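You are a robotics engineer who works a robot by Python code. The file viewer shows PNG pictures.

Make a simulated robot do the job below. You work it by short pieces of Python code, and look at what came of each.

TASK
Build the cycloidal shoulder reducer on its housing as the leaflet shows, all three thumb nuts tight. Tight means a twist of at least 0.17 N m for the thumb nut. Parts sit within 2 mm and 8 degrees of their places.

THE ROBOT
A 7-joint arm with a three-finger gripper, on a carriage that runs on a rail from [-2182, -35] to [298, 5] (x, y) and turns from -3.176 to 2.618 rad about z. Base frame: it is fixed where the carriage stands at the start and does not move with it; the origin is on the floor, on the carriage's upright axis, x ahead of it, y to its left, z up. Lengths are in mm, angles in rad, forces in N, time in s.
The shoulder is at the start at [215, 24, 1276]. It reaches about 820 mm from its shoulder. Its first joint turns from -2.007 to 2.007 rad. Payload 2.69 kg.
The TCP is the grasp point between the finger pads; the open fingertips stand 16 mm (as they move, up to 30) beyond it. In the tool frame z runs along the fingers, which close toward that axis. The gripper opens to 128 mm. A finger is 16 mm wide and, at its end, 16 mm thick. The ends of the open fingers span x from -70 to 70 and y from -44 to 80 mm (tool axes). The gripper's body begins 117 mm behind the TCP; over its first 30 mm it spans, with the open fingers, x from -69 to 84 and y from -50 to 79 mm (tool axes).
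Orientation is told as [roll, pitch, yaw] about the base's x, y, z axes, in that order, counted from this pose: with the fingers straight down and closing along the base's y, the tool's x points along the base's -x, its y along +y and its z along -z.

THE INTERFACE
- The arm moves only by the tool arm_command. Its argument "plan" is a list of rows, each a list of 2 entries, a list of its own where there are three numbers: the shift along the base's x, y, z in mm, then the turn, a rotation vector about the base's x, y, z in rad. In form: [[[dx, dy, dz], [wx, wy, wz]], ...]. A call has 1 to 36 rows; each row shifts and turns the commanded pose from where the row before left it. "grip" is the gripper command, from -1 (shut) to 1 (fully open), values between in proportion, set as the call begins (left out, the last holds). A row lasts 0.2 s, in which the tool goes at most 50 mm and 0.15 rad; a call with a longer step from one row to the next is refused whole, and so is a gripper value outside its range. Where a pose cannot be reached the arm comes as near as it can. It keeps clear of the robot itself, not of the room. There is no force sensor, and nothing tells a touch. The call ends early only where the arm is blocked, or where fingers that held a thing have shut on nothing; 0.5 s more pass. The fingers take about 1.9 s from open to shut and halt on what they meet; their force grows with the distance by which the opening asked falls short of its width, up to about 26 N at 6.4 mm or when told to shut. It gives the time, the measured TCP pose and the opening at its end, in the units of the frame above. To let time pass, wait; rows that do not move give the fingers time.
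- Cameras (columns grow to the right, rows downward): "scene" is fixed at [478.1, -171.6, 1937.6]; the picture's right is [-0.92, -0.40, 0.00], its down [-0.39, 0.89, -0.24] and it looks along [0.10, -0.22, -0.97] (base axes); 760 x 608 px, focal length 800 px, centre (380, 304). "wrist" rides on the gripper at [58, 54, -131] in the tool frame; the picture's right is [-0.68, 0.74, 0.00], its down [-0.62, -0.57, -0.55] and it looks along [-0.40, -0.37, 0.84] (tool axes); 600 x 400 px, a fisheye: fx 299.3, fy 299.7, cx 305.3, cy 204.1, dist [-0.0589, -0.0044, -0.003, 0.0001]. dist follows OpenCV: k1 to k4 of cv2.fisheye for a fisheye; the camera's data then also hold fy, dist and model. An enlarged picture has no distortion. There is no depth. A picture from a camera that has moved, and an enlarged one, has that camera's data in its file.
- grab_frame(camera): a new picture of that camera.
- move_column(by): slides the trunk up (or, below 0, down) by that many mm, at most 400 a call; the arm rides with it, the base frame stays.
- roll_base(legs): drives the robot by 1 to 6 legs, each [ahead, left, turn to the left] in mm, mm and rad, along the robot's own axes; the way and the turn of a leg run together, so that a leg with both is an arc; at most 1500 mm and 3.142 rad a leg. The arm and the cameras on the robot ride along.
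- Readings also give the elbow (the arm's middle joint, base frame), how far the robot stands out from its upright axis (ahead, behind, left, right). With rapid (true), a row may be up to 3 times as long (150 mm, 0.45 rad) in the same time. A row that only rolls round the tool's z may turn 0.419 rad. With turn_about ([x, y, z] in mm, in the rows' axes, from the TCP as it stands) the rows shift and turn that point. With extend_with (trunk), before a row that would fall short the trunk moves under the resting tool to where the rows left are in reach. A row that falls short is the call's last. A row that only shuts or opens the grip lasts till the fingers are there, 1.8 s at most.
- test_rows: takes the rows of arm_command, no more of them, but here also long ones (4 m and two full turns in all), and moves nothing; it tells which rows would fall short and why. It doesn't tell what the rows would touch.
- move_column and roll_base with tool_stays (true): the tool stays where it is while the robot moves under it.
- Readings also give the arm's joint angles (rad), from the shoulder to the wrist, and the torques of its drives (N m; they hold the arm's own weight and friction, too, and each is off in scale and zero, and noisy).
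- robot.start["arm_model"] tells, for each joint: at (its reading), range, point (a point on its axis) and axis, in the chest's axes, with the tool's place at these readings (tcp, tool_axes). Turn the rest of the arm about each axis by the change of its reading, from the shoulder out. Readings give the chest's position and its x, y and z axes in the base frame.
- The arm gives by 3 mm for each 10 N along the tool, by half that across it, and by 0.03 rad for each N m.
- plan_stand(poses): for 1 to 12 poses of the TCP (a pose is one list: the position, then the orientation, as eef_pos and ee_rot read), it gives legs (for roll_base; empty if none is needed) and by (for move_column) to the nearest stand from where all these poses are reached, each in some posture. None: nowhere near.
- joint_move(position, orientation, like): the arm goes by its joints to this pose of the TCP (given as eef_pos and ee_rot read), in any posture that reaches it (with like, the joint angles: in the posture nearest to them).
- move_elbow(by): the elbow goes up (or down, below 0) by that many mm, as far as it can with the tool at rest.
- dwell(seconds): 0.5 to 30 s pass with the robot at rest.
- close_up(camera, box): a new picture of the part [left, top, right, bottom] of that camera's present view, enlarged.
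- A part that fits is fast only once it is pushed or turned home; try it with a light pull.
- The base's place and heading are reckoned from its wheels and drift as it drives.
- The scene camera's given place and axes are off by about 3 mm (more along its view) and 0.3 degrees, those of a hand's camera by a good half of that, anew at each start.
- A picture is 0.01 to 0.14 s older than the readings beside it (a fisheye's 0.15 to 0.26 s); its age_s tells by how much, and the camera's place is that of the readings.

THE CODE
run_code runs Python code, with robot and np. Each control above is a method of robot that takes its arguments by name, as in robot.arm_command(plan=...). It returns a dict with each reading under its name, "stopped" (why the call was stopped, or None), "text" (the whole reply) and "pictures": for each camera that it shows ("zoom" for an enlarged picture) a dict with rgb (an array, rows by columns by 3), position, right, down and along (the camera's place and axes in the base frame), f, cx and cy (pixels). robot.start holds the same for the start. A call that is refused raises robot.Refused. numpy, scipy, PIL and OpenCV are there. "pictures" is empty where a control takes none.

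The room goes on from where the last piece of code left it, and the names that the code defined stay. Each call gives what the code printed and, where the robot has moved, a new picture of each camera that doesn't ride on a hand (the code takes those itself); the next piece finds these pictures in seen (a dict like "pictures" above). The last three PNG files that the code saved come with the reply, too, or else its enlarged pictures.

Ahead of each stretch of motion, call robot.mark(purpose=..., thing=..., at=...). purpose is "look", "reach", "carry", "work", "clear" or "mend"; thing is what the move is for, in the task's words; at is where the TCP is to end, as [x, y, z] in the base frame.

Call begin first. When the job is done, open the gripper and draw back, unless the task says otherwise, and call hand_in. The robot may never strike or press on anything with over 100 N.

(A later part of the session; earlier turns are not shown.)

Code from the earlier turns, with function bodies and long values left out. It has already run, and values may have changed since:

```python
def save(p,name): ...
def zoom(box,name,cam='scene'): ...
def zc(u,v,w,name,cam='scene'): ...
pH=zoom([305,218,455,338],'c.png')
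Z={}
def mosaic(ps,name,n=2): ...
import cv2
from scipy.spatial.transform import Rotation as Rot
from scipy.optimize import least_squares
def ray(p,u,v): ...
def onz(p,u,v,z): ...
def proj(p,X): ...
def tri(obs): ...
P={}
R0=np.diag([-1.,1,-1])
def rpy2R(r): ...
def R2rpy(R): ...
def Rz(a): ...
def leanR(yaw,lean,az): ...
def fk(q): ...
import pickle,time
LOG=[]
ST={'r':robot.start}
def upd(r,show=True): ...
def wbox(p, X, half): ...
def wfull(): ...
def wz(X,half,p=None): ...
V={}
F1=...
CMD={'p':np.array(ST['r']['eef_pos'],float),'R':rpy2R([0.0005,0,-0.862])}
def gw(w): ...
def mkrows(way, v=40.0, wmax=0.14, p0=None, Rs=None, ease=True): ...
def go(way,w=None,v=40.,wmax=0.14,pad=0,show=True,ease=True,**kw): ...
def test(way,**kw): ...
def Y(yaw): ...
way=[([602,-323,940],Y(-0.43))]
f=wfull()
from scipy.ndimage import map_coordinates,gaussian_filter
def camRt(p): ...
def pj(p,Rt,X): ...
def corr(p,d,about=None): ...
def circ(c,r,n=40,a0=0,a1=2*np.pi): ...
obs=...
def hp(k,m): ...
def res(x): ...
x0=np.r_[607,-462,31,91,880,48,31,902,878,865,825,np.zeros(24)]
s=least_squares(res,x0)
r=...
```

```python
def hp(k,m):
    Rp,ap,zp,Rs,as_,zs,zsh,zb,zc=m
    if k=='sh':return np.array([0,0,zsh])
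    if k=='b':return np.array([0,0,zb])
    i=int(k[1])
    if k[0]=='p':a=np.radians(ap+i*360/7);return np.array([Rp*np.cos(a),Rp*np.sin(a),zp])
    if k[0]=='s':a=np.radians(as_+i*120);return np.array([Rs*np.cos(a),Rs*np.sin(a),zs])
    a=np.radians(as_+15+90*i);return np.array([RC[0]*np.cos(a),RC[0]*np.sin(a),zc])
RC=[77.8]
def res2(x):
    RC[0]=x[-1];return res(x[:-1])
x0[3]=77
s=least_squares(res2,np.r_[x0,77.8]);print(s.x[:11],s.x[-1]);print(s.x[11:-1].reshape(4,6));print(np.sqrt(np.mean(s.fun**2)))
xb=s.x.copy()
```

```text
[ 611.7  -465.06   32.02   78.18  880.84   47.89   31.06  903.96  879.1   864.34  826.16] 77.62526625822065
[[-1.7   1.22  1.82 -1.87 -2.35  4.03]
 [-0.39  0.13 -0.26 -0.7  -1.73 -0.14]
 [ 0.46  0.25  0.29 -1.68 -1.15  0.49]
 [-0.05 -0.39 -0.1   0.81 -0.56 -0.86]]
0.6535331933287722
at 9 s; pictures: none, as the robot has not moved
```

```python
def prep(p):
    if '_g' not in p:
        im=np.asarray(p['rgb']).astype(np.float32); p['_g']=np.stack([gaussian_filter(im[...,c],0.8) for c in range(3)],-1)
        g=p['_g'];teal=(g[...,1]>1.3*g[...,0])&(g[...,2]>1.2*g[...,0])&(g[...,2]>0.8*g[...,1])&(g[...,2]<1.1*g[...,1])
        p['_m']=cv2.dilate(teal.astype(np.uint8),np.ones((7,7),np.uint8))
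    return p['_g']
def find(p,Rt,X,N,wmm,pol=0,thr=2.0,mask=True):
    g=prep(p);uv=pj(p,Rt,X);T=np.cross([0,0,1.],N) if N.shape[1]==3 else N[:,3:]
    t=pj(p,Rt,X+0.01*T)-uv;t/=np.linalg.norm(t,axis=1)[:,None];n=np.stack([t[:,1],-t[:,0]],-1)
    dn=((pj(p,Rt,X+0.01*N[:,:3])-uv)*n).sum(1)/0.01;n*=np.sign(dn)[:,None];sc_=np.abs(dn)
    w=max(2.5,wmm*np.median(sc_));s=np.arange(-w,w+.01,0.5)
    pts=uv[:,None,:]+s[None,:,None]*n[:,None,:]-0.5
    prof=np.stack([map_coordinates(g[...,c],[pts[...,1],pts[...,0]],order=1,mode='nearest') for c in range(3)],-1)
    d=np.gradient(prof,0.5,axis=1)
    if np.ndim(pol): m=d@(np.array(pol)/np.linalg.norm(pol))
    else: m=np.linalg.norm(d,axis=2) if pol==0 else pol*d.sum(2)/1.732
    m=gaussian_filter(m,(0,1.0));i=m.argmax(1);k=np.arange(len(i));ok=(i>0)&(i<len(s)-1)&(m[k,i]>thr)
    i=np.clip(i,1,len(s)-2);a,b,c=m[k,i-1],m[k,i],m[k,i+1];off=s[i]+0.25*(a-c)/np.minimum(a-2*b+c,-1e-6)
    e=uv+off[:,None]*n;H,W=g.shape[:2];ok&=(e[:,0]>2)&(e[:,0]<W-3)&(e[:,1]>2)&(e[:,1]<H-3)
    if mask: ok&=p['_m'][np.clip(e[:,1],0,H-1).astype(int),np.clip(e[:,0],0,W-1).astype(int)]==0
    return e,n,ok,sc_
def efit(model,x0,ws=(1.0,0.6,0.3,0.3),prior=None,fs=0.5,mask=True,thr=2.0):
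    # model(x)-> list of (pic,Rt,X,N,pol)
    x=np.array(x0,float)
    for w in ws:
        E=[find(p,Rt,X,N,w,pol,mask=mask,thr=thr) for p,Rt,X,N,pol in model(x)]
        def rr(x):
            o=np.concatenate([(((pj(p,Rt,X)-e)*n).sum(1))[ok] for (p,Rt,X,N,pol),(e,n,ok,s_) in zip(model(x),E)])
            o2=np.sign(o)*fs*np.sqrt(np.log1p((o/fs)**2))/0.5
            rr.last=o
            return np.r_[o2,prior(x)] if prior else o2
        xs=x.copy()
        s=least_squares(lambda d:rr(xs+d),np.zeros(len(x)),diff_step=None,max_nfev=15,method='lm');x=xs+s.x
    rr(x);o=rr.last
    try: sd=np.sqrt(np.diag(np.linalg.inv(s.jac.T@s.jac)))
    except Exception: sd=None
    efit.info=dict(n=len(o),inl=int((abs(o)<1).sum()),med=round(float(np.median(abs(o))),2),sd=sd)
    return x
def draw(ms,scale=1):
    ims={}
    for p,Rt,X,N,pol in ms:
        if id(p) not in ims: ims[id(p)]=cv2.resize(np.asarray(p['rgb']).astype(np.uint8),None,fx=scale,fy=scale,interpolation=cv2.INTER_CUBIC)
        for u,v in pj(p,Rt,X)*scale-0.5:
            if abs(u)<5000 and abs(v)<5000: cv2.circle(ims[id(p)],(int(u*16),int(v*16)),14,(255,0,255),-1,cv2.LINE_AA,4)
    return [cv2.resize(i,(int(600*scale),int(600*scale))) if i.shape[0]!=i.shape[1] else i for i in ims.values()]
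def cat(L): return np.vstack([a for a,b in L]),np.vstack([b for a,b in L])
def pol2(r,a,z=0): return np.array([r*np.cos(np.radians(a)),r*np.sin(np.radians(a)),z])
HM=dict(x=611.7,y=-465.06,Rp=32.,ap=78.18,zp=880.84,Rs=47.9,as_=31.06,zs=903.96,zb=864.34,rp=2.5,rs=2.2,rb=23.7,rh=11.3,zo=888.,ro=6.,zd=857.3,rd=56.)
def hcurves(h,which='pbhsod'):
    c=np.array([h['x'],h['y'],0]);L=[]
    if 'p' in which:L.append((*cat([circ(c+pol2(h['Rp'],h['ap']+i*360/7,h['zp']),h['rp'],14) for i in range(7)]),-1))
    if 's' in which:L.append((*cat([circ(c+pol2(h['Rs'],h['as_']+i*120,h['zs']),h['rs'],12) for i in range(3)]),-1))
    if 'o' in which:L.append((*cat([circ(c+pol2(h['Rs'],h['as_']+i*120,h['zo']),h['ro'],24) for i in range(3)]),-1))
    if 'b' in which:L.append((*circ(c+[0,0,h['zb']],h['rb'],70),-1))
    if 'h' in which:L.append((*circ(c+[0,0,h['zb']],h['rh'],50),1))
    if 'd' in which:L.append((*circ(c+[0,0,h['zd']],h['rd'],90),1))
    return L
hk=list(HM);views=[Z['housing'],V['1']['h'],V['2']['h'],V['3']['h']]
def model(x):
    h=dict(zip(hk,x));cv=hcurves(h)
    return [(p,corr(p,x[len(hk)+6*j:len(hk)+6*j+6]),*c) for j,p in enumerate(views) for c in cv]
sig=np.array([[10,10,5,6,6,20]]+[[.7,.7,.7,2,2,2]]*3).ravel()
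x=efit(model,np.r_[list(HM.values()),xb[11:-1]],ws=(1.2,0.8,0.5,0.4),prior=lambda x:x[len(hk):]/sig)
print({k:round(v,2) for k,v in zip(hk,x)},x[len(hk):].reshape(-1,6),efit.info)
xh=x.copy();mosaic(draw(model(x),1.4),'a.png')
```

```text
{'x': np.float64(611.99), 'y': np.float64(-465.45), 'Rp': np.float64(32.05), 'ap': np.float64(78.19), 'zp': np.float64(880.91), 'Rs': np.float64(48.03), 'as_': np.float64(31.04), 'zs': np.float64(903.37), 'zb': np.float64(863.79), 'rp': np.float64(2.61), 'rs': np.float64(2.0), 'rb': np.float64(23.68), 'rh': np.float64(11.29), 'zo': np.float64(885.91), 'ro': np.float64(5.84), 'zd': np.float64(855.9), 'rd': np.float64(56.03)} [[-2.49  3.33  3.04 -3.52 -3.49  3.  ]
 [-0.09 -0.09 -0.41 -0.73 -2.02 -0.99]
 [ 0.3   0.5   0.59 -2.27 -2.95  0.25]
 [-0.2  -0.42 -0.23  1.98 -1.35  0.18]] {'n': 1310, 'inl': 1228, 'med': 0.15, 'sd': array([0.47, 0.62, 0.09, 0.07, 1.04, 0.14, 0.07, 0.99, 1.09, 0.01, 0.01, 0.07, 0.03, 1.03, 0.02, 1.12, 0.16, 0.93, 0.9 , 2.13, 0.68, 0.58, 1.22, 0.47, 0.46,
       0.56, 0.68, 0.63, 1.2 , 0.45, 0.44, 0.42, 0.58, 0.53, 1.19, 0.49, 0.47, 0.58, 0.84, 0.69, 1.23])}
at 9 s; pictures: a.png
```

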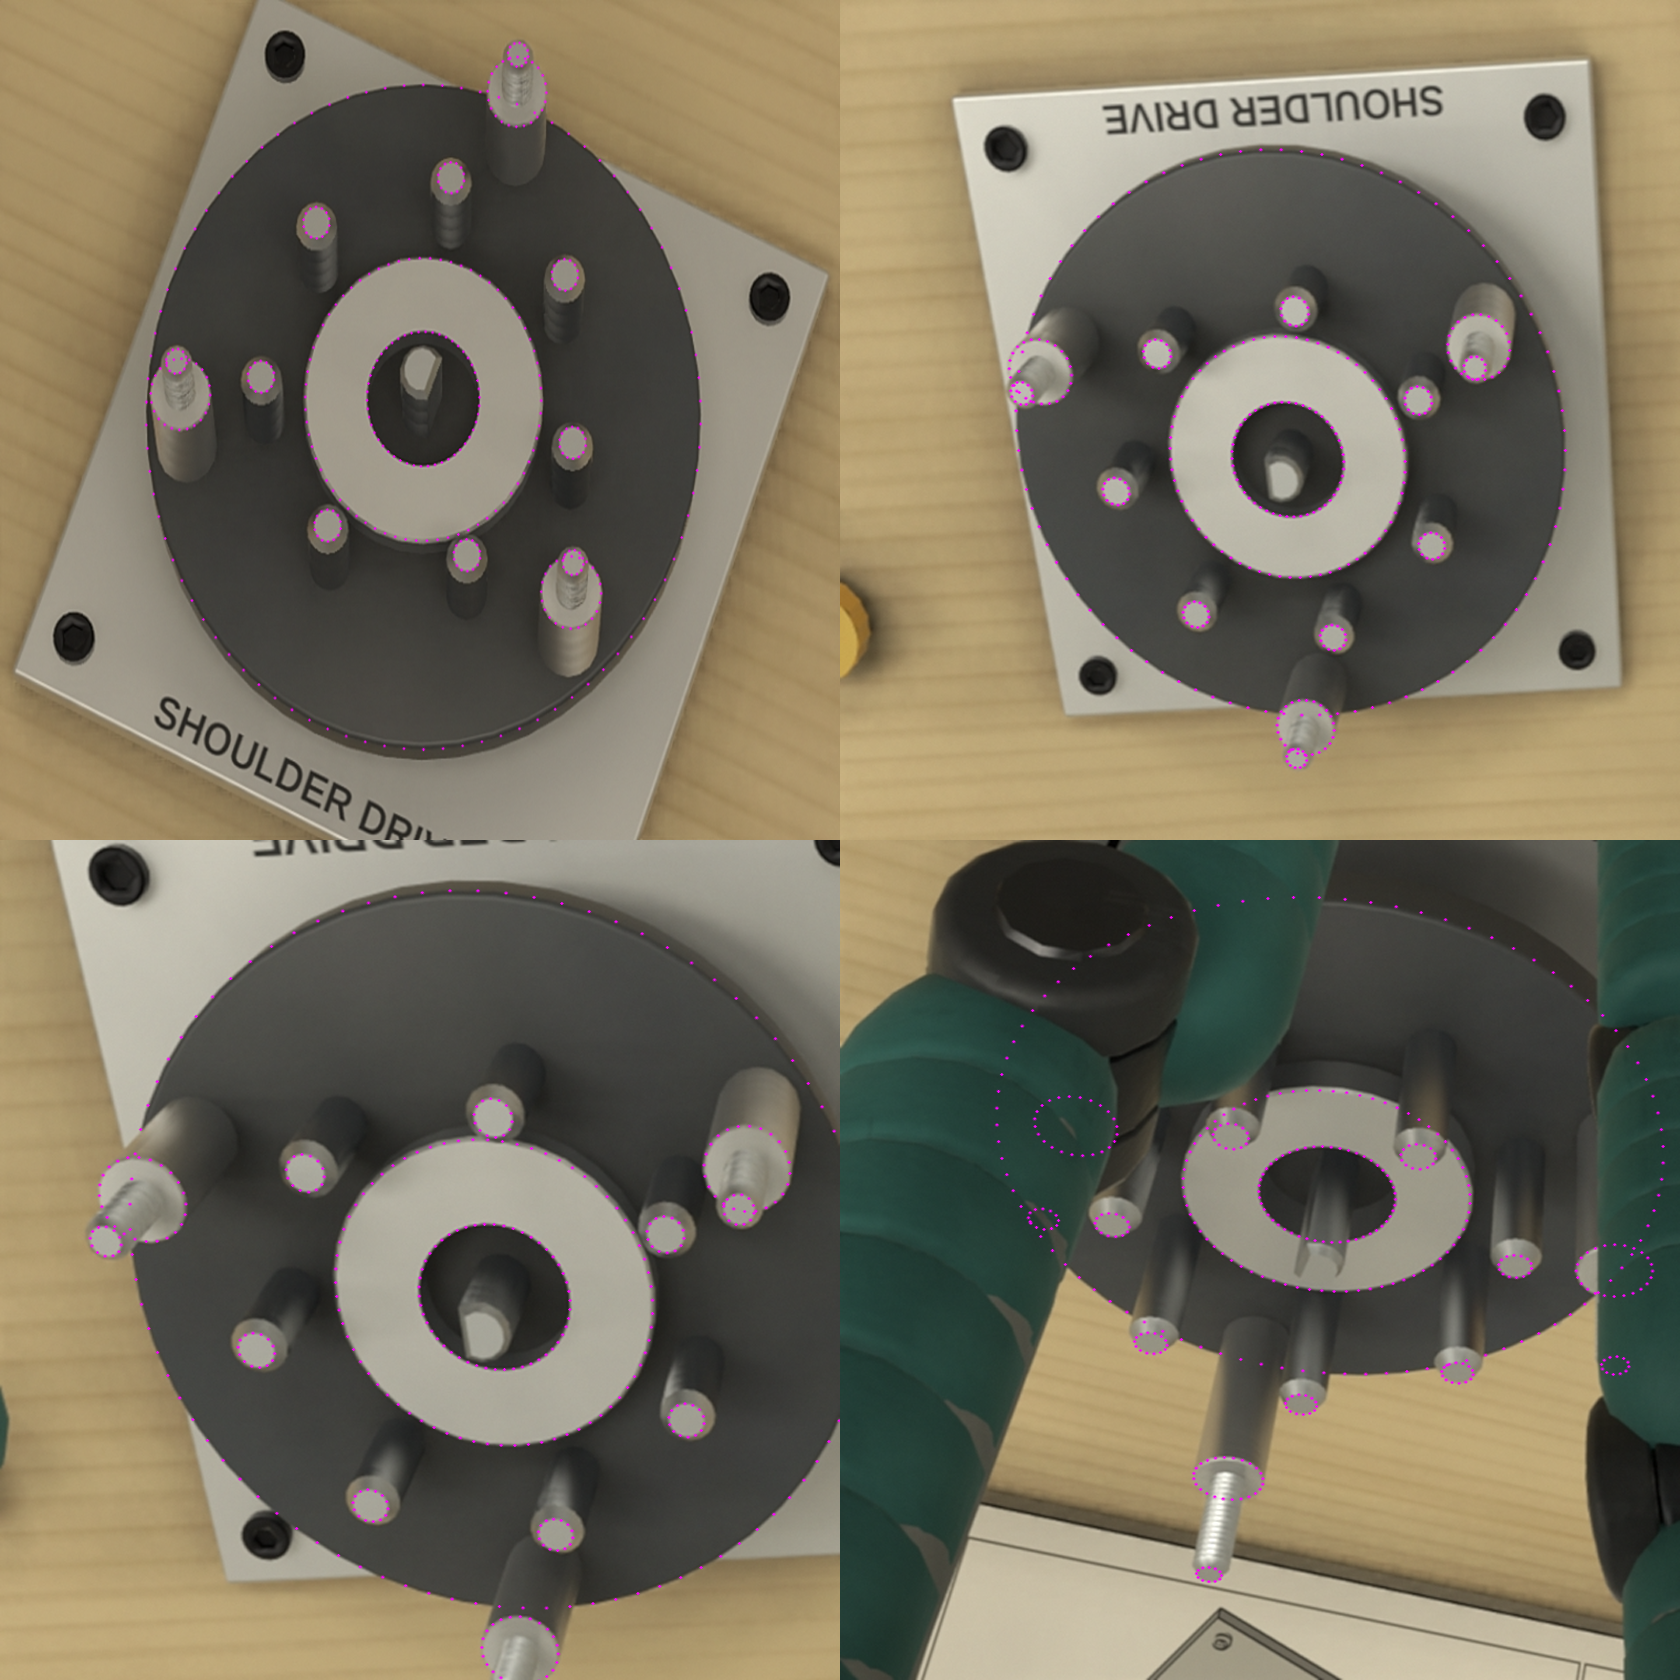

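```python
HM=dict(zip(hk,map(float,xh)));DC=dict(zip(['S','1','2','3'],xh[len(hk):].reshape(-1,6)))
def onz2(p,Rt,u,v,z):
    d=Rt[0]@np.array([(u-p['cx'])/p['f'],(v-p['cy'])/p['f'],1]);return Rt[1]+d*(z-Rt[1][2])/d[2]
def tri2(obs):
    A=np.zeros((3,3));b=np.zeros(3)
    for p,Rt,u,v in obs:
        d=Rt[0]@np.array([(u-p['cx'])/p['f'],(v-p['cy'])/p['f'],1]);d/=np.linalg.norm(d);M=np.eye(3)-np.outer(d,d);A+=M;b+=M@Rt[1]
    return np.linalg.solve(A,b)
V['S']=Z
def O(vw,k,u,v): p=V[vw][k];return (p,corr(p,DC[vw]),u,v)
print('bearing',tri2([O('S','bearing',387,299),O('3','bearing',330.5,361)]))
print('orange',tri2([O('S','orange',378,304),O('2','orange',320,336),O('1','orange',300,313)]))
print('cam2',tri2([O('S','cam2',387.5,306),O('3','cam2',350.5,341)]))
print('nutA',tri2([O('S','nutA',381,297),O('3','nutA',332,361)]))
print('nutB',tri2([O('S','nutB',389,303),O('3','nutB',302,365)]))
print('nutC',tri2([O('S','nutC',386,295),O('3','nutC',320,355)]))
print('outtop',tri2([O('S','out',404,265),O('3','out',259,406)]))
print('outfl',tri2([O('S','out',377,312),O('3','out',397,326)]))
print('cover hub',tri2([O('S','cover',363,277),O('3','cover',373,326)]))
for a,b in [((257,517),(394,172)),((599,270),(251,314)),((194,100),(562,392))]:print('cover hole',tri2([O('S','cover',*a),O('3','cover',*b)]))
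for k,pts in [('blue',[(380,296),(530,318),(230,273),(471,296),(632,325)]),('orange',[(378,304),(533,326),(224,282),(472,304),(596,338)]),('cam1',[(374,290),(343,266),(403,316),(262,292)]),('cam2',[(387.5,306),(345,246),(435,252),(505,306)])]:
    q=np.array([onz2(*O('S',k,*uv),823.5) for uv in pts]);d=q[1:]-q[0];print(k,q[0],np.linalg.norm(d,axis=1),np.degrees(np.arctan2(d[:,1],d[:,0])), np.degrees(np.arctan2(*(q[2]-q[1])[[1,0]])))
q=np.array([onz2(*O('S','shaft',*uv),877.5) for uv in [(397,329),(431,253)]]);print(q,np.degrees(np.arctan2(*(q[1]-q[0])[[1,0]])))
```

```text
bearing [ 605.69 -325.42  820.46]
orange [ 735.62 -388.97  827.18]
cam2 [ 444.34 -453.71  824.85]
nutA [ 495.84 -507.7   831.85]
nutB [ 328.35 -405.52  832.62]
nutC [ 356.91 -664.61  831.65]
outtop [ 448.23 -375.05  868.43]
outfl [ 447.85 -374.69  836.9 ]
cover hub [ 384.92 -557.81  833.9 ]
cover hole [ 385.43 -509.62  822.11]
cover hole [ 343.3  -581.59  822.18]
cover hole [ 426.37 -582.1   821.81]
blue [ 800.55 -509.61  823.5 ] [17.95 18.   10.71 29.98] [-164.95   14.66 -156.1  -163.07] 14.85440779042639
orange [ 736.43 -389.84  823.5 ] [17.99 17.9  10.75 25.36] [-164.42   15.53 -156.09 -165.23] 15.552889778078761
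cam1 [ 940.68 -500.68  823.5 ] [ 3.92  3.91 10.54] [-14.57 161.5   25.  ] 163.4690258107397
cam2 [ 444.51 -454.23  823.5 ] [ 6.58  6.62 10.49] [ -32.65 -107.76 -156.08] -160.00040258567776
[[ 609.5  -462.    877.5 ]
 [ 609.6  -469.49  877.5 ]] -89.24285822365125
at 9 s; pictures: none, as the robot has not moved
```

```python
def facing(Rt,X,N,sgn=1,th=0.1):
    d=Rt[1]-X;d[:,2]=0;d/=np.linalg.norm(d,axis=1)[:,None];return sgn*(d*N).sum(1)>th
def arc_to(p,c0,c,r,n=16,half=70):
    t=np.array(p['position']);a=np.arctan2(t[1]-c0[1],t[0]-c0[0]);return circ(c,r,n,a-np.radians(half),a+np.radians(half))
def cyc(c,ang,off,e=2.5,n=120):
    t=2*np.pi*(np.arange(n)+.5)/n
    z=32*np.exp(1j*t)+e*np.exp(7j*t);nn=32*np.exp(1j*t)+7*e*np.exp(7j*t);nn/=abs(nn)
    z=(z-off*nn)*np.exp(1j*np.radians(ang));nn=nn*np.exp(1j*np.radians(ang))
    return np.stack([c[0]+z.real,c[1]+z.imag,np.full(n,c[2])],-1),np.stack([nn.real,nn.imag,0*t],-1)
DP=dict(off=4.4,e=2.5,rc=10.8,Rh=18.,rh=5.)
def disc(c,ang,col,d=None):
    # ang: direction of a lobe
    d=d or DP;c=np.array(c,float);pol=[0.1,-0.4,-1.] if col=='blue' else [-1,-0.2,0.3];ho=0 if col=='blue' else 30
    return [(*cyc(c,ang,d['off'],d['e']),pol),(*cat([circ(c,d['rc'],36)]+[circ(c+pol2(d['Rh'],ang+ho+60*i),d['rh'],18) for i in range(6)]),[-v for v in pol])]
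CP=dict(r=10.5,e=2.5,rh=4.5,fl=2.9)
def camc(c,ang,col,d=None):
    # c: centre of outer circle (top); ang: direction the flat faces
    d=d or CP;c=np.array(c,float);u=pol2(1,ang);v=pol2(1,ang+90);h=c-u*d['e']*(1 if col=='cam1' else -1)
    a=np.radians(ang);X,N=circ(h,d['rh'],24,a+np.radians(58),a+np.radians(302))
    s=np.linspace(-2.7,2.7,14)[:,None];F=h+u*d['fl']+s*v
    return [(*circ(c,d['r'],48),0),(X,N,0),(F,np.tile(u,(14,1)),0)]
BP=dict(r1=9.35,r2=6.5,ro=11.)
def brg(c,d=None):
    d=d or BP;return [(*circ(c,d['r1'],48),1),(*circ(c,d['r2'],36),[0,-1,-1])]
G=dict(HM);G.update(zt=816.,bx=605.7,by=-325.4,bh=7.,b_r1=9.35,b_r2=6.5,b_ro=11.,
  ux=800.5,uy=-509.6,ua=14.9,ox=736.4,oy=-389.8,oa=45.55,dh=8.,d_off=4.4,d_e=2.5,d_rc=10.8,d_Rh=18.,d_rh=5.,
  kx=444.4,ky=-454.,ka=-70.,jx=940.6,jy=-500.6,ja=73.5,ch=8.,c_r=10.5,c_e=2.5,c_rh=4.5,c_fl=2.9,
  Ax=495.8,Ay=-507.7,Bx=328.3,By=-405.5,Cx=356.9,Cy=-664.6,nh=16.,nr=11.2,nrh=3.4,
  vx=385.,vy=-557.8,va=89.5,vh=6.,vR=48.,vrh=3.6,vhh=18.,vri=11.)
gk=list(G);vk=['S','1','2','3']
def sub(g,pre): return {k[len(pre):]:v for k,v in g.items() if k.startswith(pre)}
G0=dict(G)
def partcurves(g,k,p):
    zt=g['zt']
    if k in('h','housing','shaft'): return hcurves(g,'pbhso' if k!='shaft' else 'pbh')
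    if k=='bearing': return brg([g['bx'],g['by'],zt+g['bh']],sub(g,'b_'))
    if k=='blue': return disc([g['ux'],g['uy'],zt+g['dh']],g['ua'],k,sub(g,'d_'))
    if k=='orange': return disc([g['ox'],g['oy'],zt+g['dh']],g['oa'],k,sub(g,'d_'))
    if k=='cam2': return camc([g['kx'],g['ky'],zt+g['ch']],g['ka'],k,sub(g,'c_'))+[(*arc_to(p,[G0['kx'],G0['ky']],[g['kx'],g['ky'],zt],g['c_r']),1)]
    if k=='cam1': return camc([g['jx'],g['jy'],zt+g['ch']],g['ja'],k,sub(g,'c_'))+[(*arc_to(p,[G0['jx'],G0['jy']],[g['jx'],g['jy'],zt],g['c_r']),0)]
    if k[:3]=='nut':
        c=[g[k[3]+'x'],g[k[3]+'y'],zt+g['nh']];return [(*circ(c,g['nrh'],24),1),(*circ(c,g['nr'],30),0)]
    if k=='cover':
        c=np.array([g['vx'],g['vy'],zt]);return [(*cat([circ(c+pol2(g['vR'],g['va']+120*i,g['vh']),g['vrh'],16) for i in range(3)]+[circ(c+[0,0,g['vhh']],g['vri'],30)]),[-0.3,1,0])]
use={'S':['housing','shaft','bearing','blue','orange','cam1','cam2','nutA','nutB','nutC','cover'],'1':['h','bearing','blue','orange','cam2','nutA','nutB'],'2':['h','bearing','blue','orange','cam2','nutB'],'3':['h','bearing','cam2','nutA','nutB','nutC','cover','blue']}
def model(x):
    g=dict(zip(gk,x));out=[]
    for j,v in enumerate(vk):
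        Rt=corr(V[v][use[v][0]],x[len(gk)+6*j:len(gk)+6*j+6])
        for k in use[v]:
            p=V[v][k];out+=[(p,Rt,*c) for c in partcurves(g,k,p)]
    return out
t0=time.time()
x=efit(model,np.r_[list(G.values()),xh[len(hk):]],ws=(2,1.3,0.8,0.5,0.4),prior=lambda x:np.r_[x[len(gk):]/sig,(x[gk.index('Rp')]-32)/0.01],fs=1.0)
print(time.time()-t0,{k:round(float(v),2) for k,v in zip(gk,x)},x[len(gk):].reshape(-1,6),{k:v for k,v in efit.info.items() if k!='sd'})
xg=x.copy();ims=draw(model(x),0.7);mosaic(ims[:12],'a.png',4);mosaic(ims[-12:],'b.png',4)
```

```text
30.84457015991211 {'x': 612.32, 'y': -464.86, 'Rp': 31.99, 'ap': 78.19, 'zp': 881.79, 'Rs': 47.9, 'as_': 31.04, 'zs': 904.27, 'zb': 864.75, 'rp': 2.59, 'rs': 1.99, 'rb': 23.56, 'rh': 11.3, 'zo': 886.84, 'ro': 5.82, 'zd': 855.9, 'rd': 56.03, 'zt': 817.71, 'bx': 605.65, 'by': -324.58, 'bh': 6.78, 'b_r1': 9.1, 'b_r2': 5.92, 'b_ro': 11.0, 'ux': 800.04, 'uy': -508.41, 'ua': 14.76, 'ox': 736.14, 'oy': -389.01, 'oa': 45.54, 'dh': 8.05, 'd_off': 4.45, 'd_e': 2.44, 'd_rc': 10.67, 'd_Rh': 17.89, 'd_rh': 4.91, 'kx': 445.1, 'ky': -453.35, 'ka': -70.92, 'jx': 939.74, 'jy': -499.49, 'ja': 73.95, 'ch': 7.97, 'c_r': 10.5, 'c_e': 2.51, 'c_rh': 4.65, 'c_fl': 2.77, 'Ax': 496.46, 'Ay': -507.12, 'Bx': 329.02, 'By': -405.42, 'Cx': 357.9, 'Cy': -663.72, 'nh': 14.98, 'nr': 11.03, 'nrh': 3.34, 'vx': 385.83, 'vy': -557.27, 'va': 89.7, 'vh': 4.99, 'vR': 47.98, 'vrh': 3.28, 'vhh': 16.99, 'vri': 9.28} [[-1.03  2.13  2.58 -2.34 -2.6   3.14]
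 [-0.2  -0.94 -0.7   1.56 -2.44 -0.98]
 [ 0.36  0.94  0.93 -2.46 -3.49  0.33]
 [-0.16 -0.01 -0.28  0.03 -3.    0.5 ]] {'n': 4428, 'inl': 4258, 'med': 0.16}
at 9 s; pictures: a.png, b.png
```

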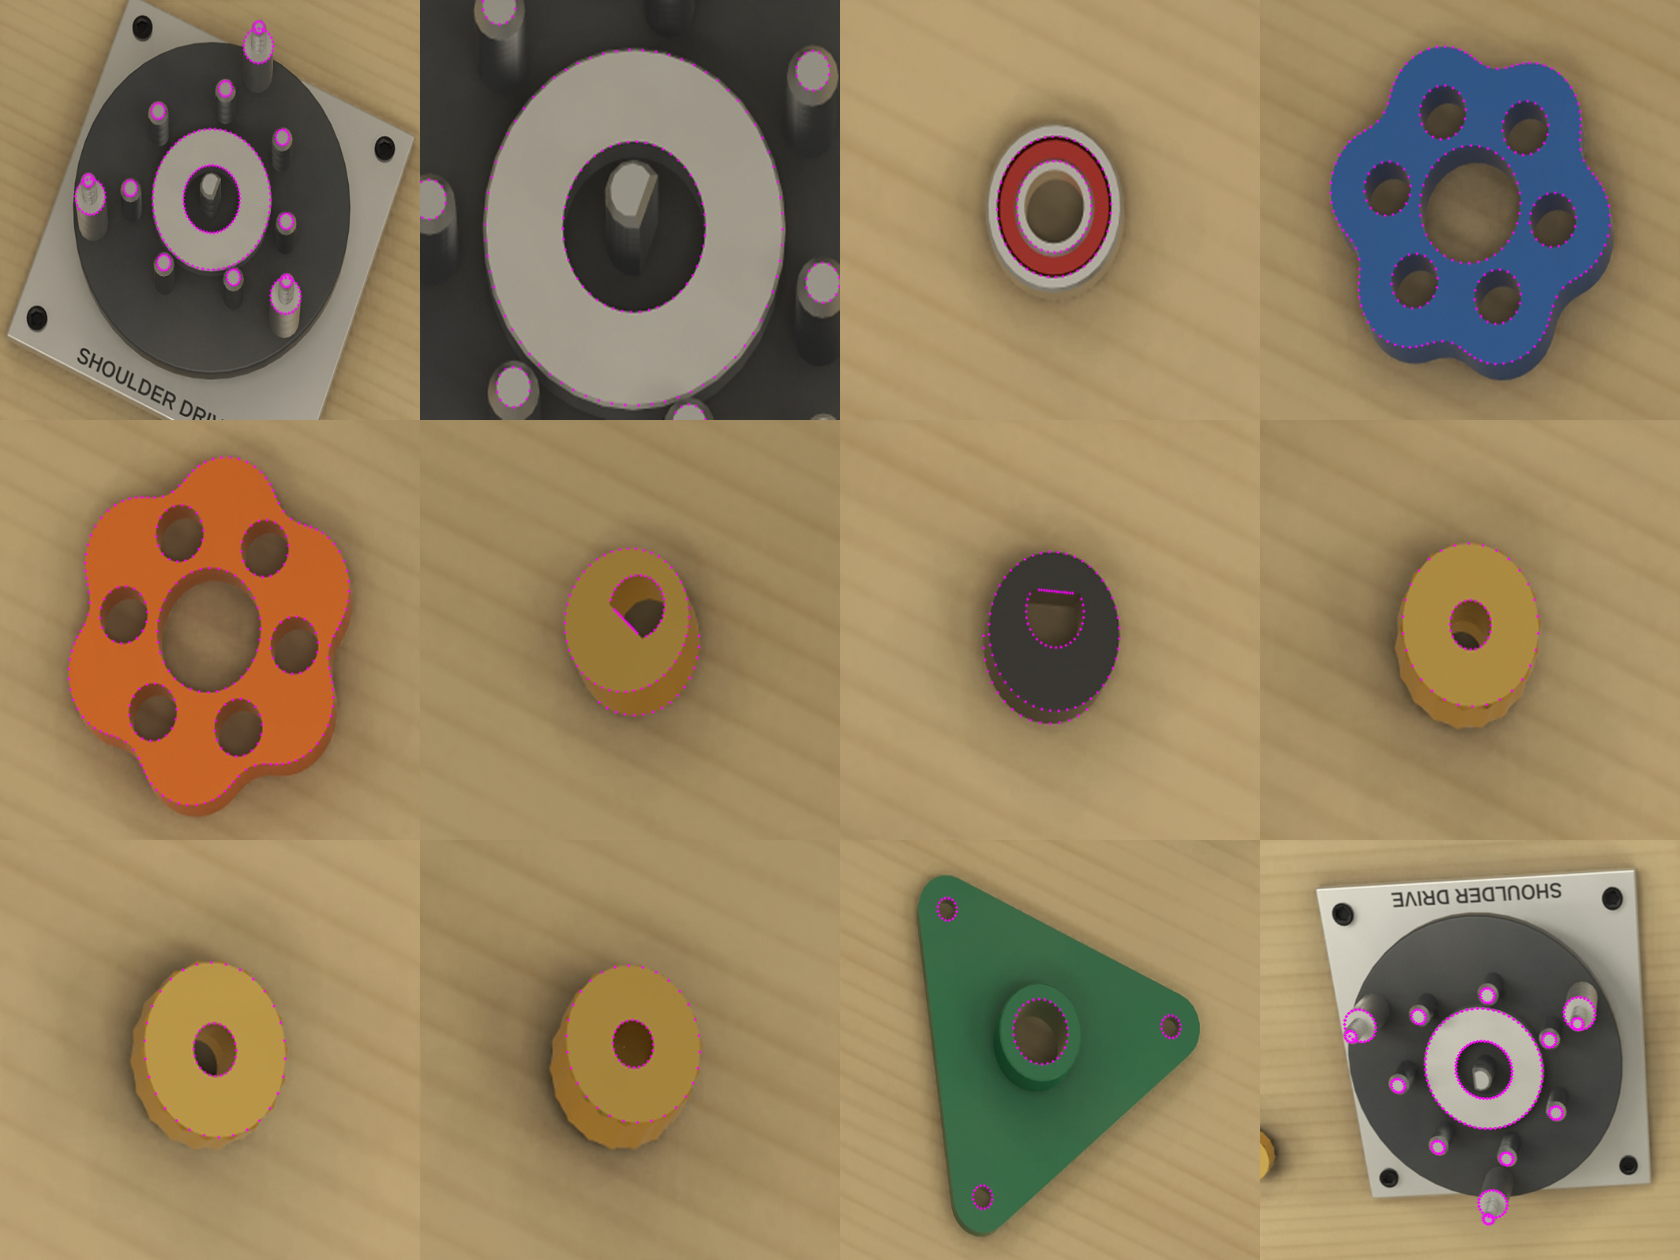

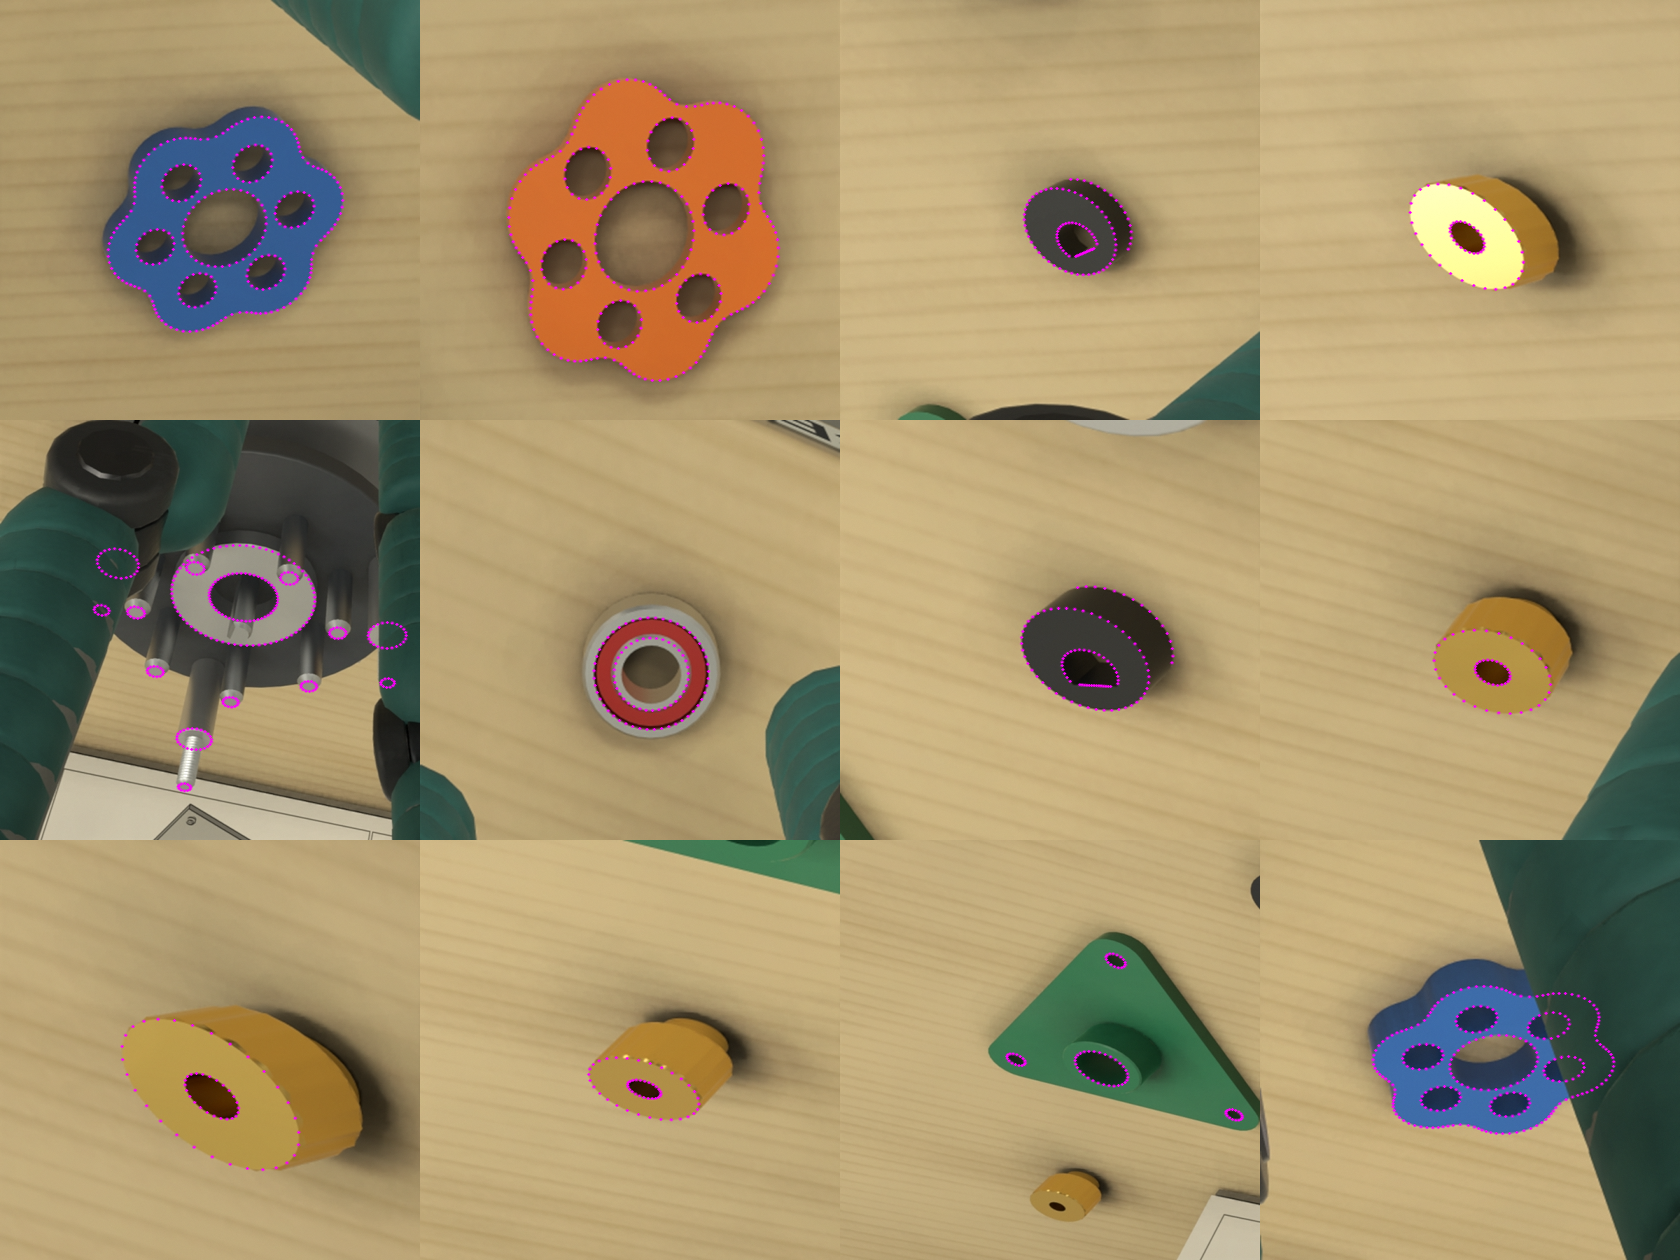

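```python
G=dict(zip(gk,map(float,xg)));DC=dict(zip(vk,xg[len(gk):].reshape(-1,6)))
Rt_=CMD['R'];pt=np.array(ST['r']['eef_pos'])
F3=[wz(pt+Rt_@pol2(28,a,15),17,f) for a in (90,330,210)]
mosaic(F3+F1[:3],'a.png',3)
```

```text
at 9 s; pictures: a.png
```

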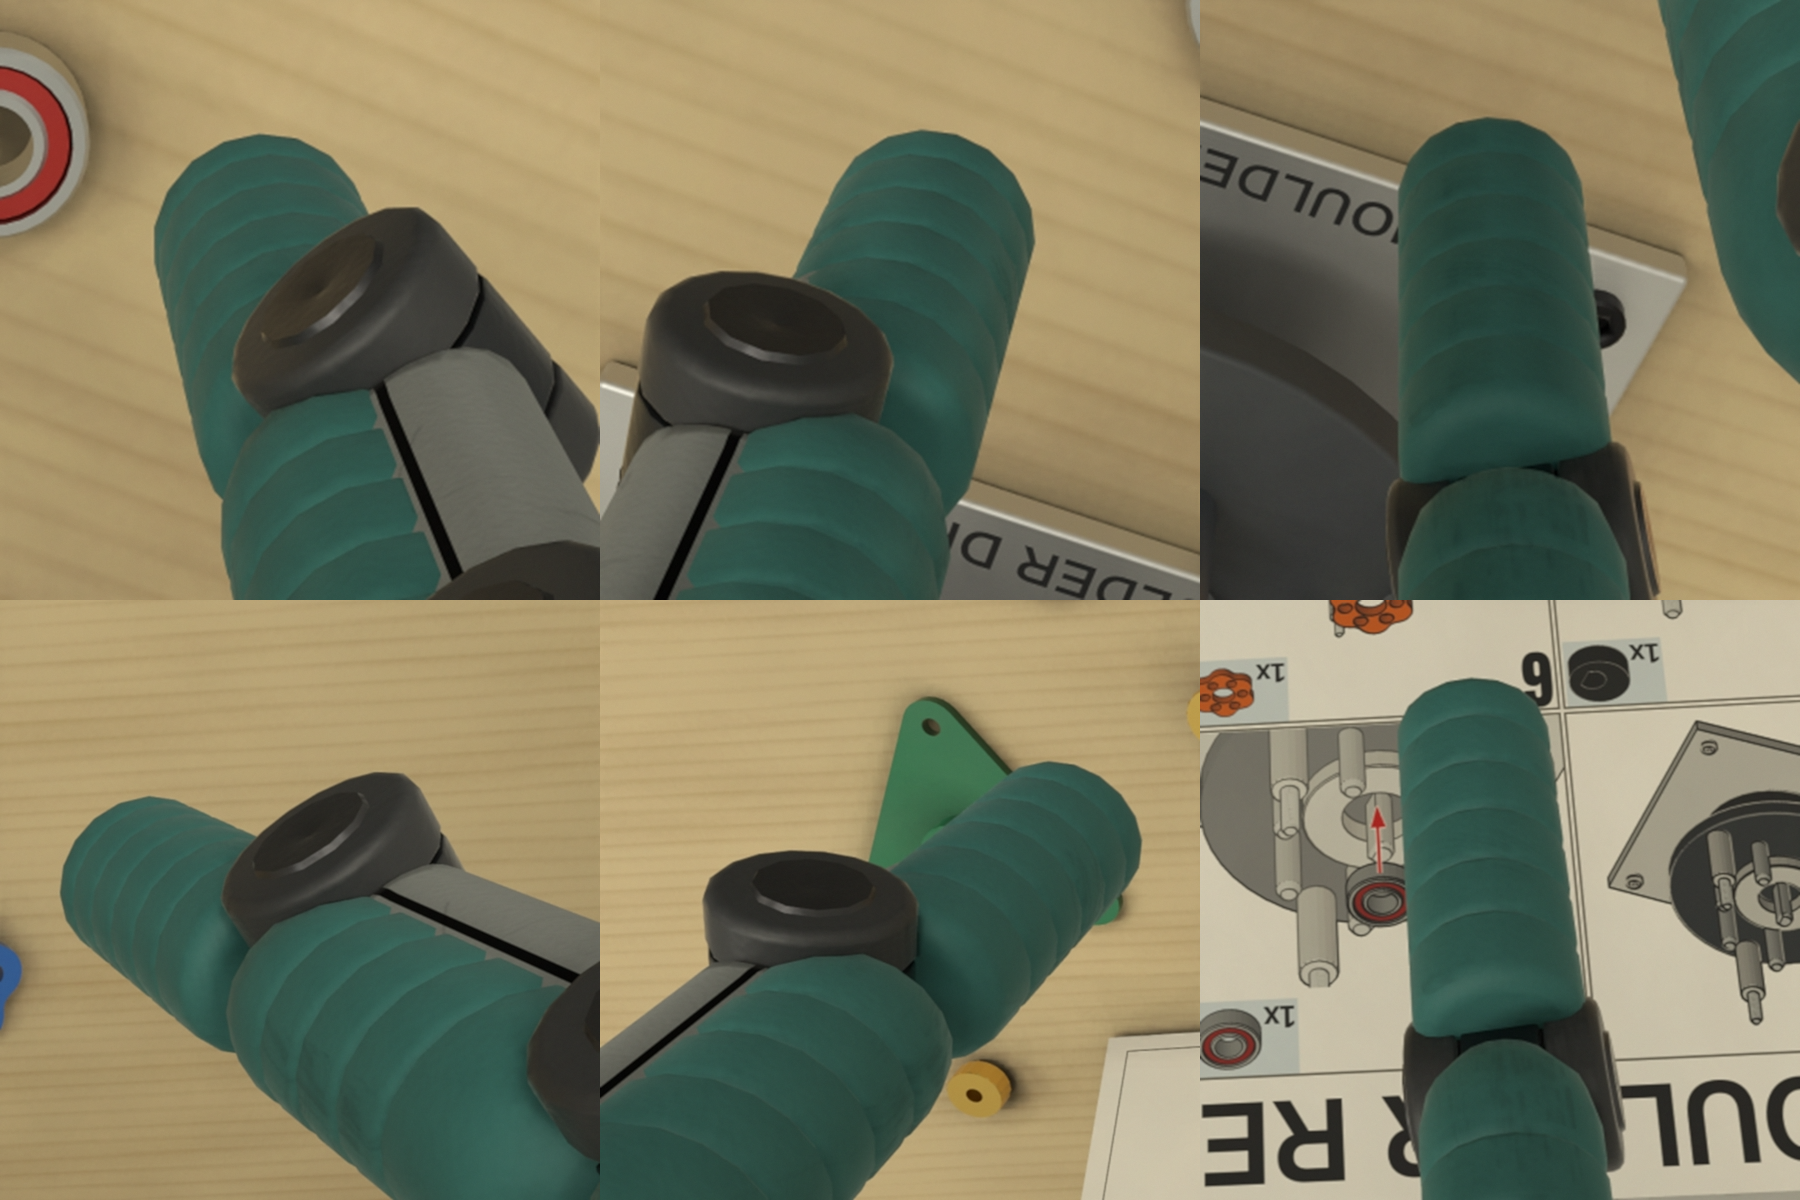

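```python
M=np.array([[-.6756,-.616,-.405],[.7373,-.5645,-.371],[0,-.5493,.8356]]);U_,_,Vt_=np.linalg.svd(M);RTC=U_@Vt_;TTC=np.array([58.3,53.9,-130.7])
def fingercurves(Rt,a,rad,zt,r,tilt=0,rc=0.,L=22):
    # tool frame; returns silhouette points of a cylinder with corner radius rc
    c=pol2(rad,a,zt);u=pol2(1,a);d=TTC-c;b=np.arctan2(d[1],d[0]);dist=np.hypot(d[0],d[1])
    X,N=circ(c-[0,0,rc],r-rc,24,b-1.4,b+1.4)
    v=TTC-X;ph=np.arctan2((v*N).sum(1),-v[:,2]);X=X+rc*(N*np.cos(ph)[:,None]+np.outer(np.sin(ph),[0,0,1]))
    out=[(X,N)]
    for sg in(1,-1):
        bb=b+sg*np.arccos(8/dist);n=np.array([np.cos(bb),np.sin(bb),0]);s=np.linspace(6,L,10)[:,None]
        out.append((c+r*n+s*(np.array([0,0,-1.])+tilt*u),np.tile(np.r_[n,0,0,1.],(10,1))))
    return out
def model(x):
    Rt=(Rot.from_rotvec(x[3:6]/1000).as_matrix()@RTC,TTC+x[:3]);o=[]
    for ps,w,zt,tl in((F3,40,x[6],x[10]),(F1[:3],127.7,x[7],x[11])):
        for p,a in zip(ps,(90,330,210)):
            o+=[(p,Rt,X,N,[1,0.5,0]) for X,N in fingercurves(Rt,a,w/2+x[8],zt,x[9],tl,x[12])]
    return o
x=efit(model,[0,0,0,0,0,0,29,16,8,8,0,0,2],ws=(4,3,2,1,.6,.5),prior=lambda x:np.r_[x[:3]/1.8,x[3:6]/3,(x[7]-16)/0.4],fs=2,mask=False)
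print(x,efit.info);xf=x.copy();mosaic(draw(model(x)),'a.png',3)
```

```text
[ 1.14  0.84 -1.57 -0.    0.44  3.22 30.19 16.08  7.98  7.9   0.02  0.02  3.21] {'n': 250, 'inl': 214, 'med': 0.44, 'sd': array([0.06, 0.1 , 0.44, 0.59, 0.39, 0.16, 0.39, 0.39, 0.01, 0.01, 0.  , 0.  , 0.22])}
at 9 s; pictures: a.png
```

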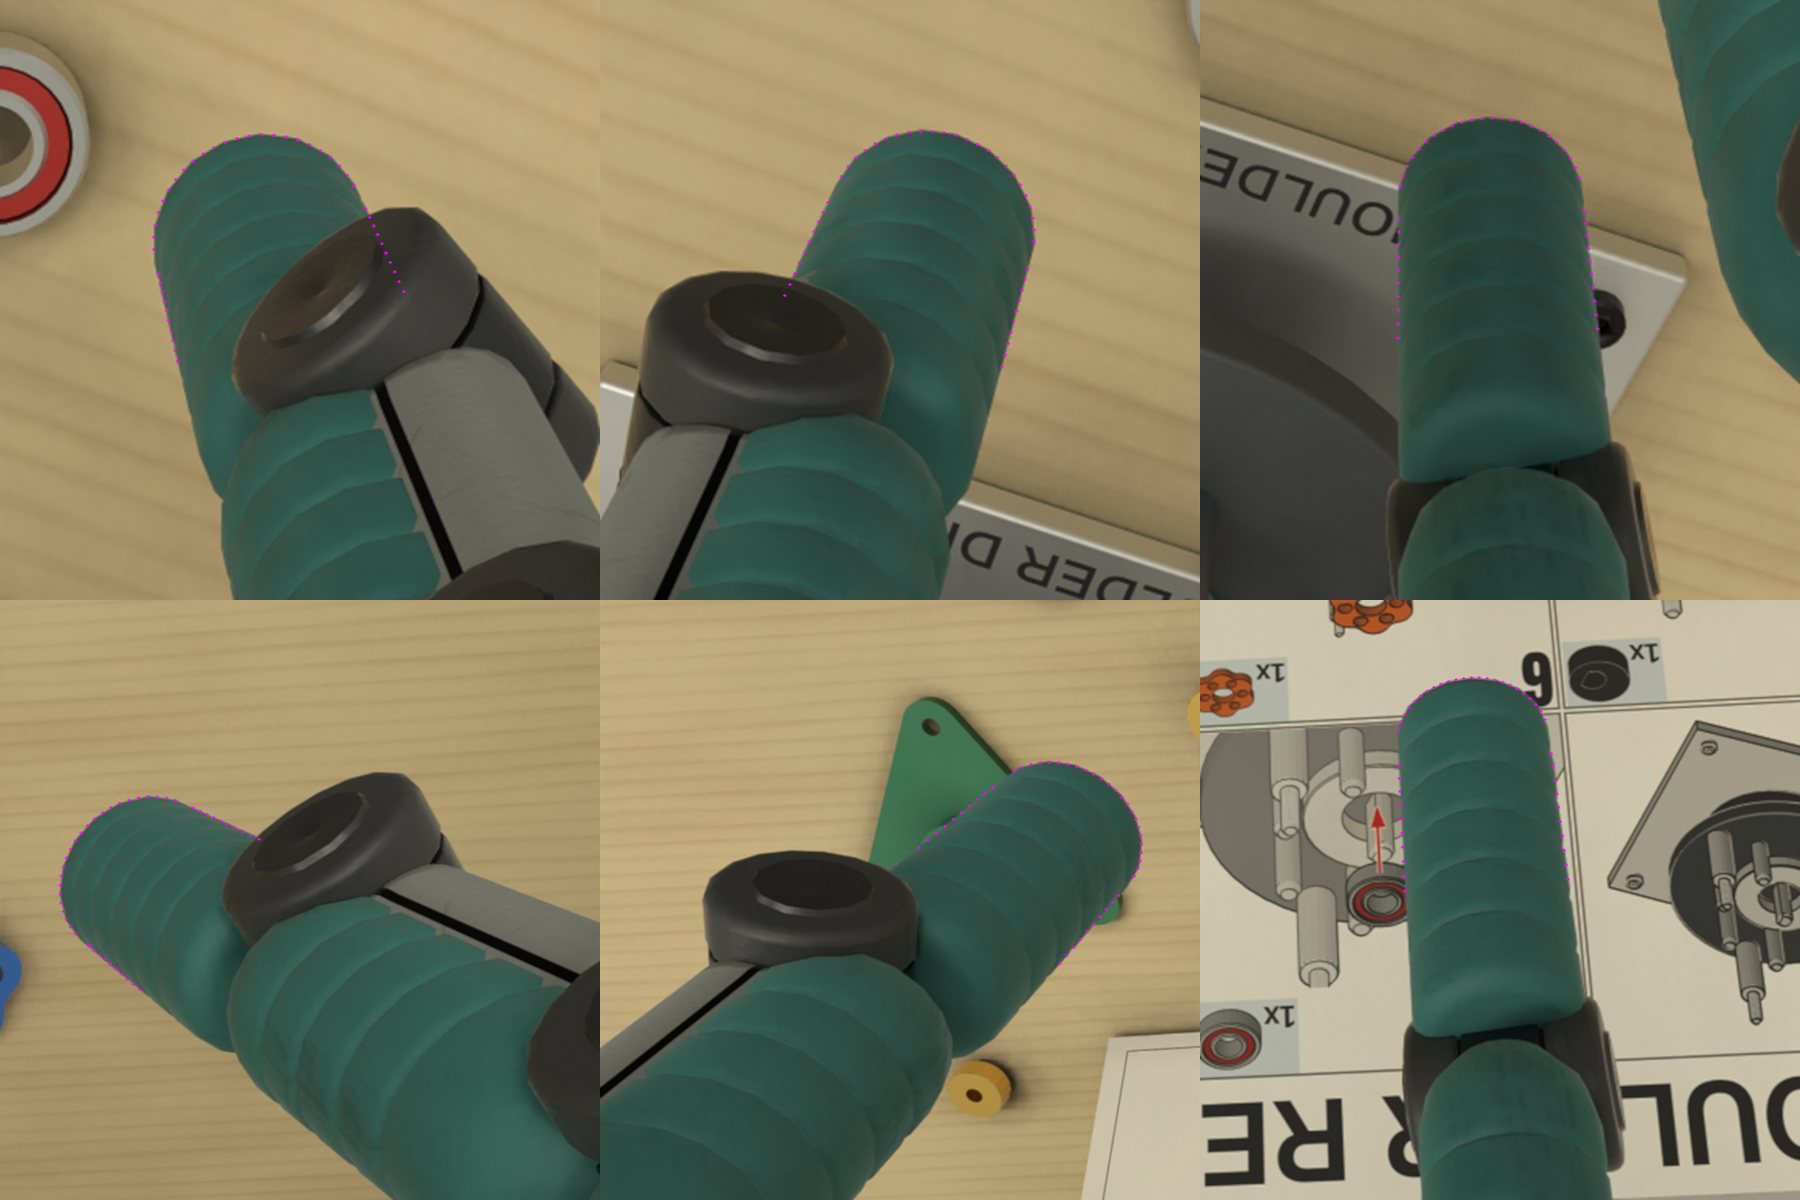

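```python
HE=(Rot.from_rotvec(xf[3:6]/1000).as_matrix()@RTC,TTC+xf[:3])
def toolpose(Rt):
    R=Rt[0]@HE[0].T;return R,Rt[1]-R@HE[1]
def campose(R,t): return R@HE[0],t+R@HE[1]
def fkb(r):
    p,R,_,_=fk(r['joint angles']);C=Rz(-0.8618);return C@R,C@p+np.array([293.15,5.0,r['chest position'][2]])
for k in '123':
    R,t=toolpose(corr(V[k]['h'],DC[k]));r=V[k]['r'];R2,t2=toolpose(camRt(V[k]['h']));R3,t3=fkb(r)
    print(k,'vis',t,1000*R2rpy(R),'| read',np.array(r['eef_pos'])-t,1000*(r['ee_rot']-R2rpy(R)),'| cam',t2-t,1000*(R2rpy(R2)-R2rpy(R)),'| fk',t3-t,1000*(R2rpy(R3)-R2rpy(R)))
print(CMD['p'],1000*R2rpy(CMD['R']))
r=robot.grab_frame(camera='wrist');print(r.keys(), r['pictures']['wrist']['position'],f['position'],F3[0]['position'])
```

```text
1 vis [ 676.45 -426.86 1221.58] [   4.37   -1.41 -860.14] | read [0.25 1.76 3.42] [-3.37  1.41 -1.86] | cam [-0.05  0.73  0.83] [-2.87  0.42  0.99] | fk [-0.24  1.67  2.99] [-3.06  1.35 -2.57]
2 vis [ 677.41 -426.01 1072.69] [   0.23   -4.02 -857.67] | read [-0.71  1.31  0.21] [ 0.77  4.02 -4.33] | cam [-0.85 -0.61 -1.12] [-1.03  4.15 -0.33] | fk [-1.05  0.84  0.57] [-0.11  3.59 -2.33]
3 vis [ 603.03 -322.21  935.44] [   1.28   -7.8  -426.44] | read [-0.13  0.61  2.76] [-1.28  3.8  -3.56] | cam [-0.28 -0.01  0.19] [-1.27  2.72 -0.49] | fk [-0.53  0.03  0.99] [-1.29  2.8  -2.85]
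[ 602. -323.  940.] [   0.    0. -430.]
dict_keys(['stopped', 'text', 'taken', 'pictures']) [ 570.7 -247.5 1067.6] [ 570.7 -247.5 1067.6] [ 570.7 -247.5 1067.6]
at 9 s; pictures: none, as the robot has not moved
```

```python
ZT=G['zt'];ZB=G['zb'];HC=np.array([G['x'],G['y'],0.])
POS={'bearing':([G['bx'],G['by'],ZT+6],16),'blue':([G['ux'],G['uy'],ZT+8],32),'orange':([G['ox'],G['oy'],ZT+8],32),'cam2':([G['kx'],G['ky'],ZT+6],16),'cam1':([G['jx'],G['jy'],ZT+6],16),
 'nutA':([G['Ax'],G['Ay'],ZT+13],16),'nutB':([G['Bx'],G['By'],ZT+13],16),'nutC':([G['Cx'],G['Cy'],ZT+13],16),'cover':([G['vx'],G['vy'],ZT+8],55),'h':([G['x'],G['y'],ZB+12],50)}
HW=['pbhso']
def curves(k,p): return hcurves(G,HW[0]) if k=='h' else partcurves(G,k,p)
def inview(f,X):
    d=np.array(X)-f['position'];c=d@f['along']/np.linalg.norm(d);u,v=proj(f,X);return c>0.6 and 15<u<585 and 12<v<388
LASTD=[np.array([0,0,0,0,-3.,0.5])];SH=[]
def loc(keys,ws=(3,1.5,.8,.4),show=True):
    f=wfull();ps={k:wz(*POS[k],f) for k in keys if inview(f,POS[k][0])}
    cv={k:curves(k,p) for k,p in ps.items()}
    def model(x):
        Rt=corr(f,x);return [(ps[k],Rt,*c) for k in ps for c in cv[k]]
    d0=np.array([0,0,0,0.5,-3,0.5])
    x=efit(model,d0,ws=ws,prior=lambda x:(x-d0)/[1.5,1.5,1.5,3,3,3],fs=1.0)
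    Rt=corr(f,x);R,t=toolpose(Rt);S=dict(f=f,ps=ps,Rt=Rt,R=R,t=t,ms=model(x),r=LOG[-1],cmd=(CMD['p'].copy(),CMD['R'].copy()));SH.append(S);ST['S']=S
    if show: print('LOC',list(ps),'t',t,'rpy',1000*R2rpy(R),'t-cmd',t-CMD['p'],'d',x,efit.info['inl'],'/',efit.info['n'],efit.info['med'])
    return S
def tgt(t,R=None,S=None):
    # commanded pose that brings the seen hand pose to (t,R)
    S=S or ST['S'];p=np.array(t,float)+S['cmd'][0]-S['t']
    if R is None: return (p,None)
    return (p,S['cmd'][1]@S['R'].T@R)
S=loc(['bearing','h','cam2','nutA'])
r=go([tgt([G['bx'],G['by'],ZT+30+14],Y(-0.43))],v=30)
S=loc(['bearing','h','cam2','nutA','orange'])
save(S['f'],'a.png');mosaic(draw(S['ms'])+[wz([G['bx'],G['by'],ZT+12],35)],'b.png',3)
```

```text
LOC ['bearing', 'h', 'cam2', 'nutA'] t [ 603.   -322.2   935.48] rpy [   1.41   -7.93 -426.44] t-cmd [ 1.    0.8  -4.52] d [-0.2  -0.01 -0.25  0.09 -3.17  0.5 ] 377 / 398 0.17
t 9.8 pos [602.5, -327.1, 866.7] rot [0.002, 0.008, -0.43] w 40.0 q [-0.215, 0.264, 0.541, 2.473, -0.07, 0.155, -0.489] tq [0.88, 0.84, -10.15, -1.76, -0.2, -0.13, -0.02] chest [293.2, 5.0, 1144.7]  
   cmd [ 604.64 -325.38  866.23] err [-2.14 -1.72  0.47] rot err mrad [ 3.15 -1.37  3.55]
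LOC ['bearing', 'h', 'cam2', 'nutA', 'orange'] t [ 605.02 -326.37  864.88] rpy [   1.37    7.25 -428.55] t-cmd [ 0.37 -0.99 -1.35] d [ 0.5  -0.04  0.05  0.78 -2.1  -0.18] 307 / 325 0.18
at 10 s; pictures: scene, a.png, b.png
```

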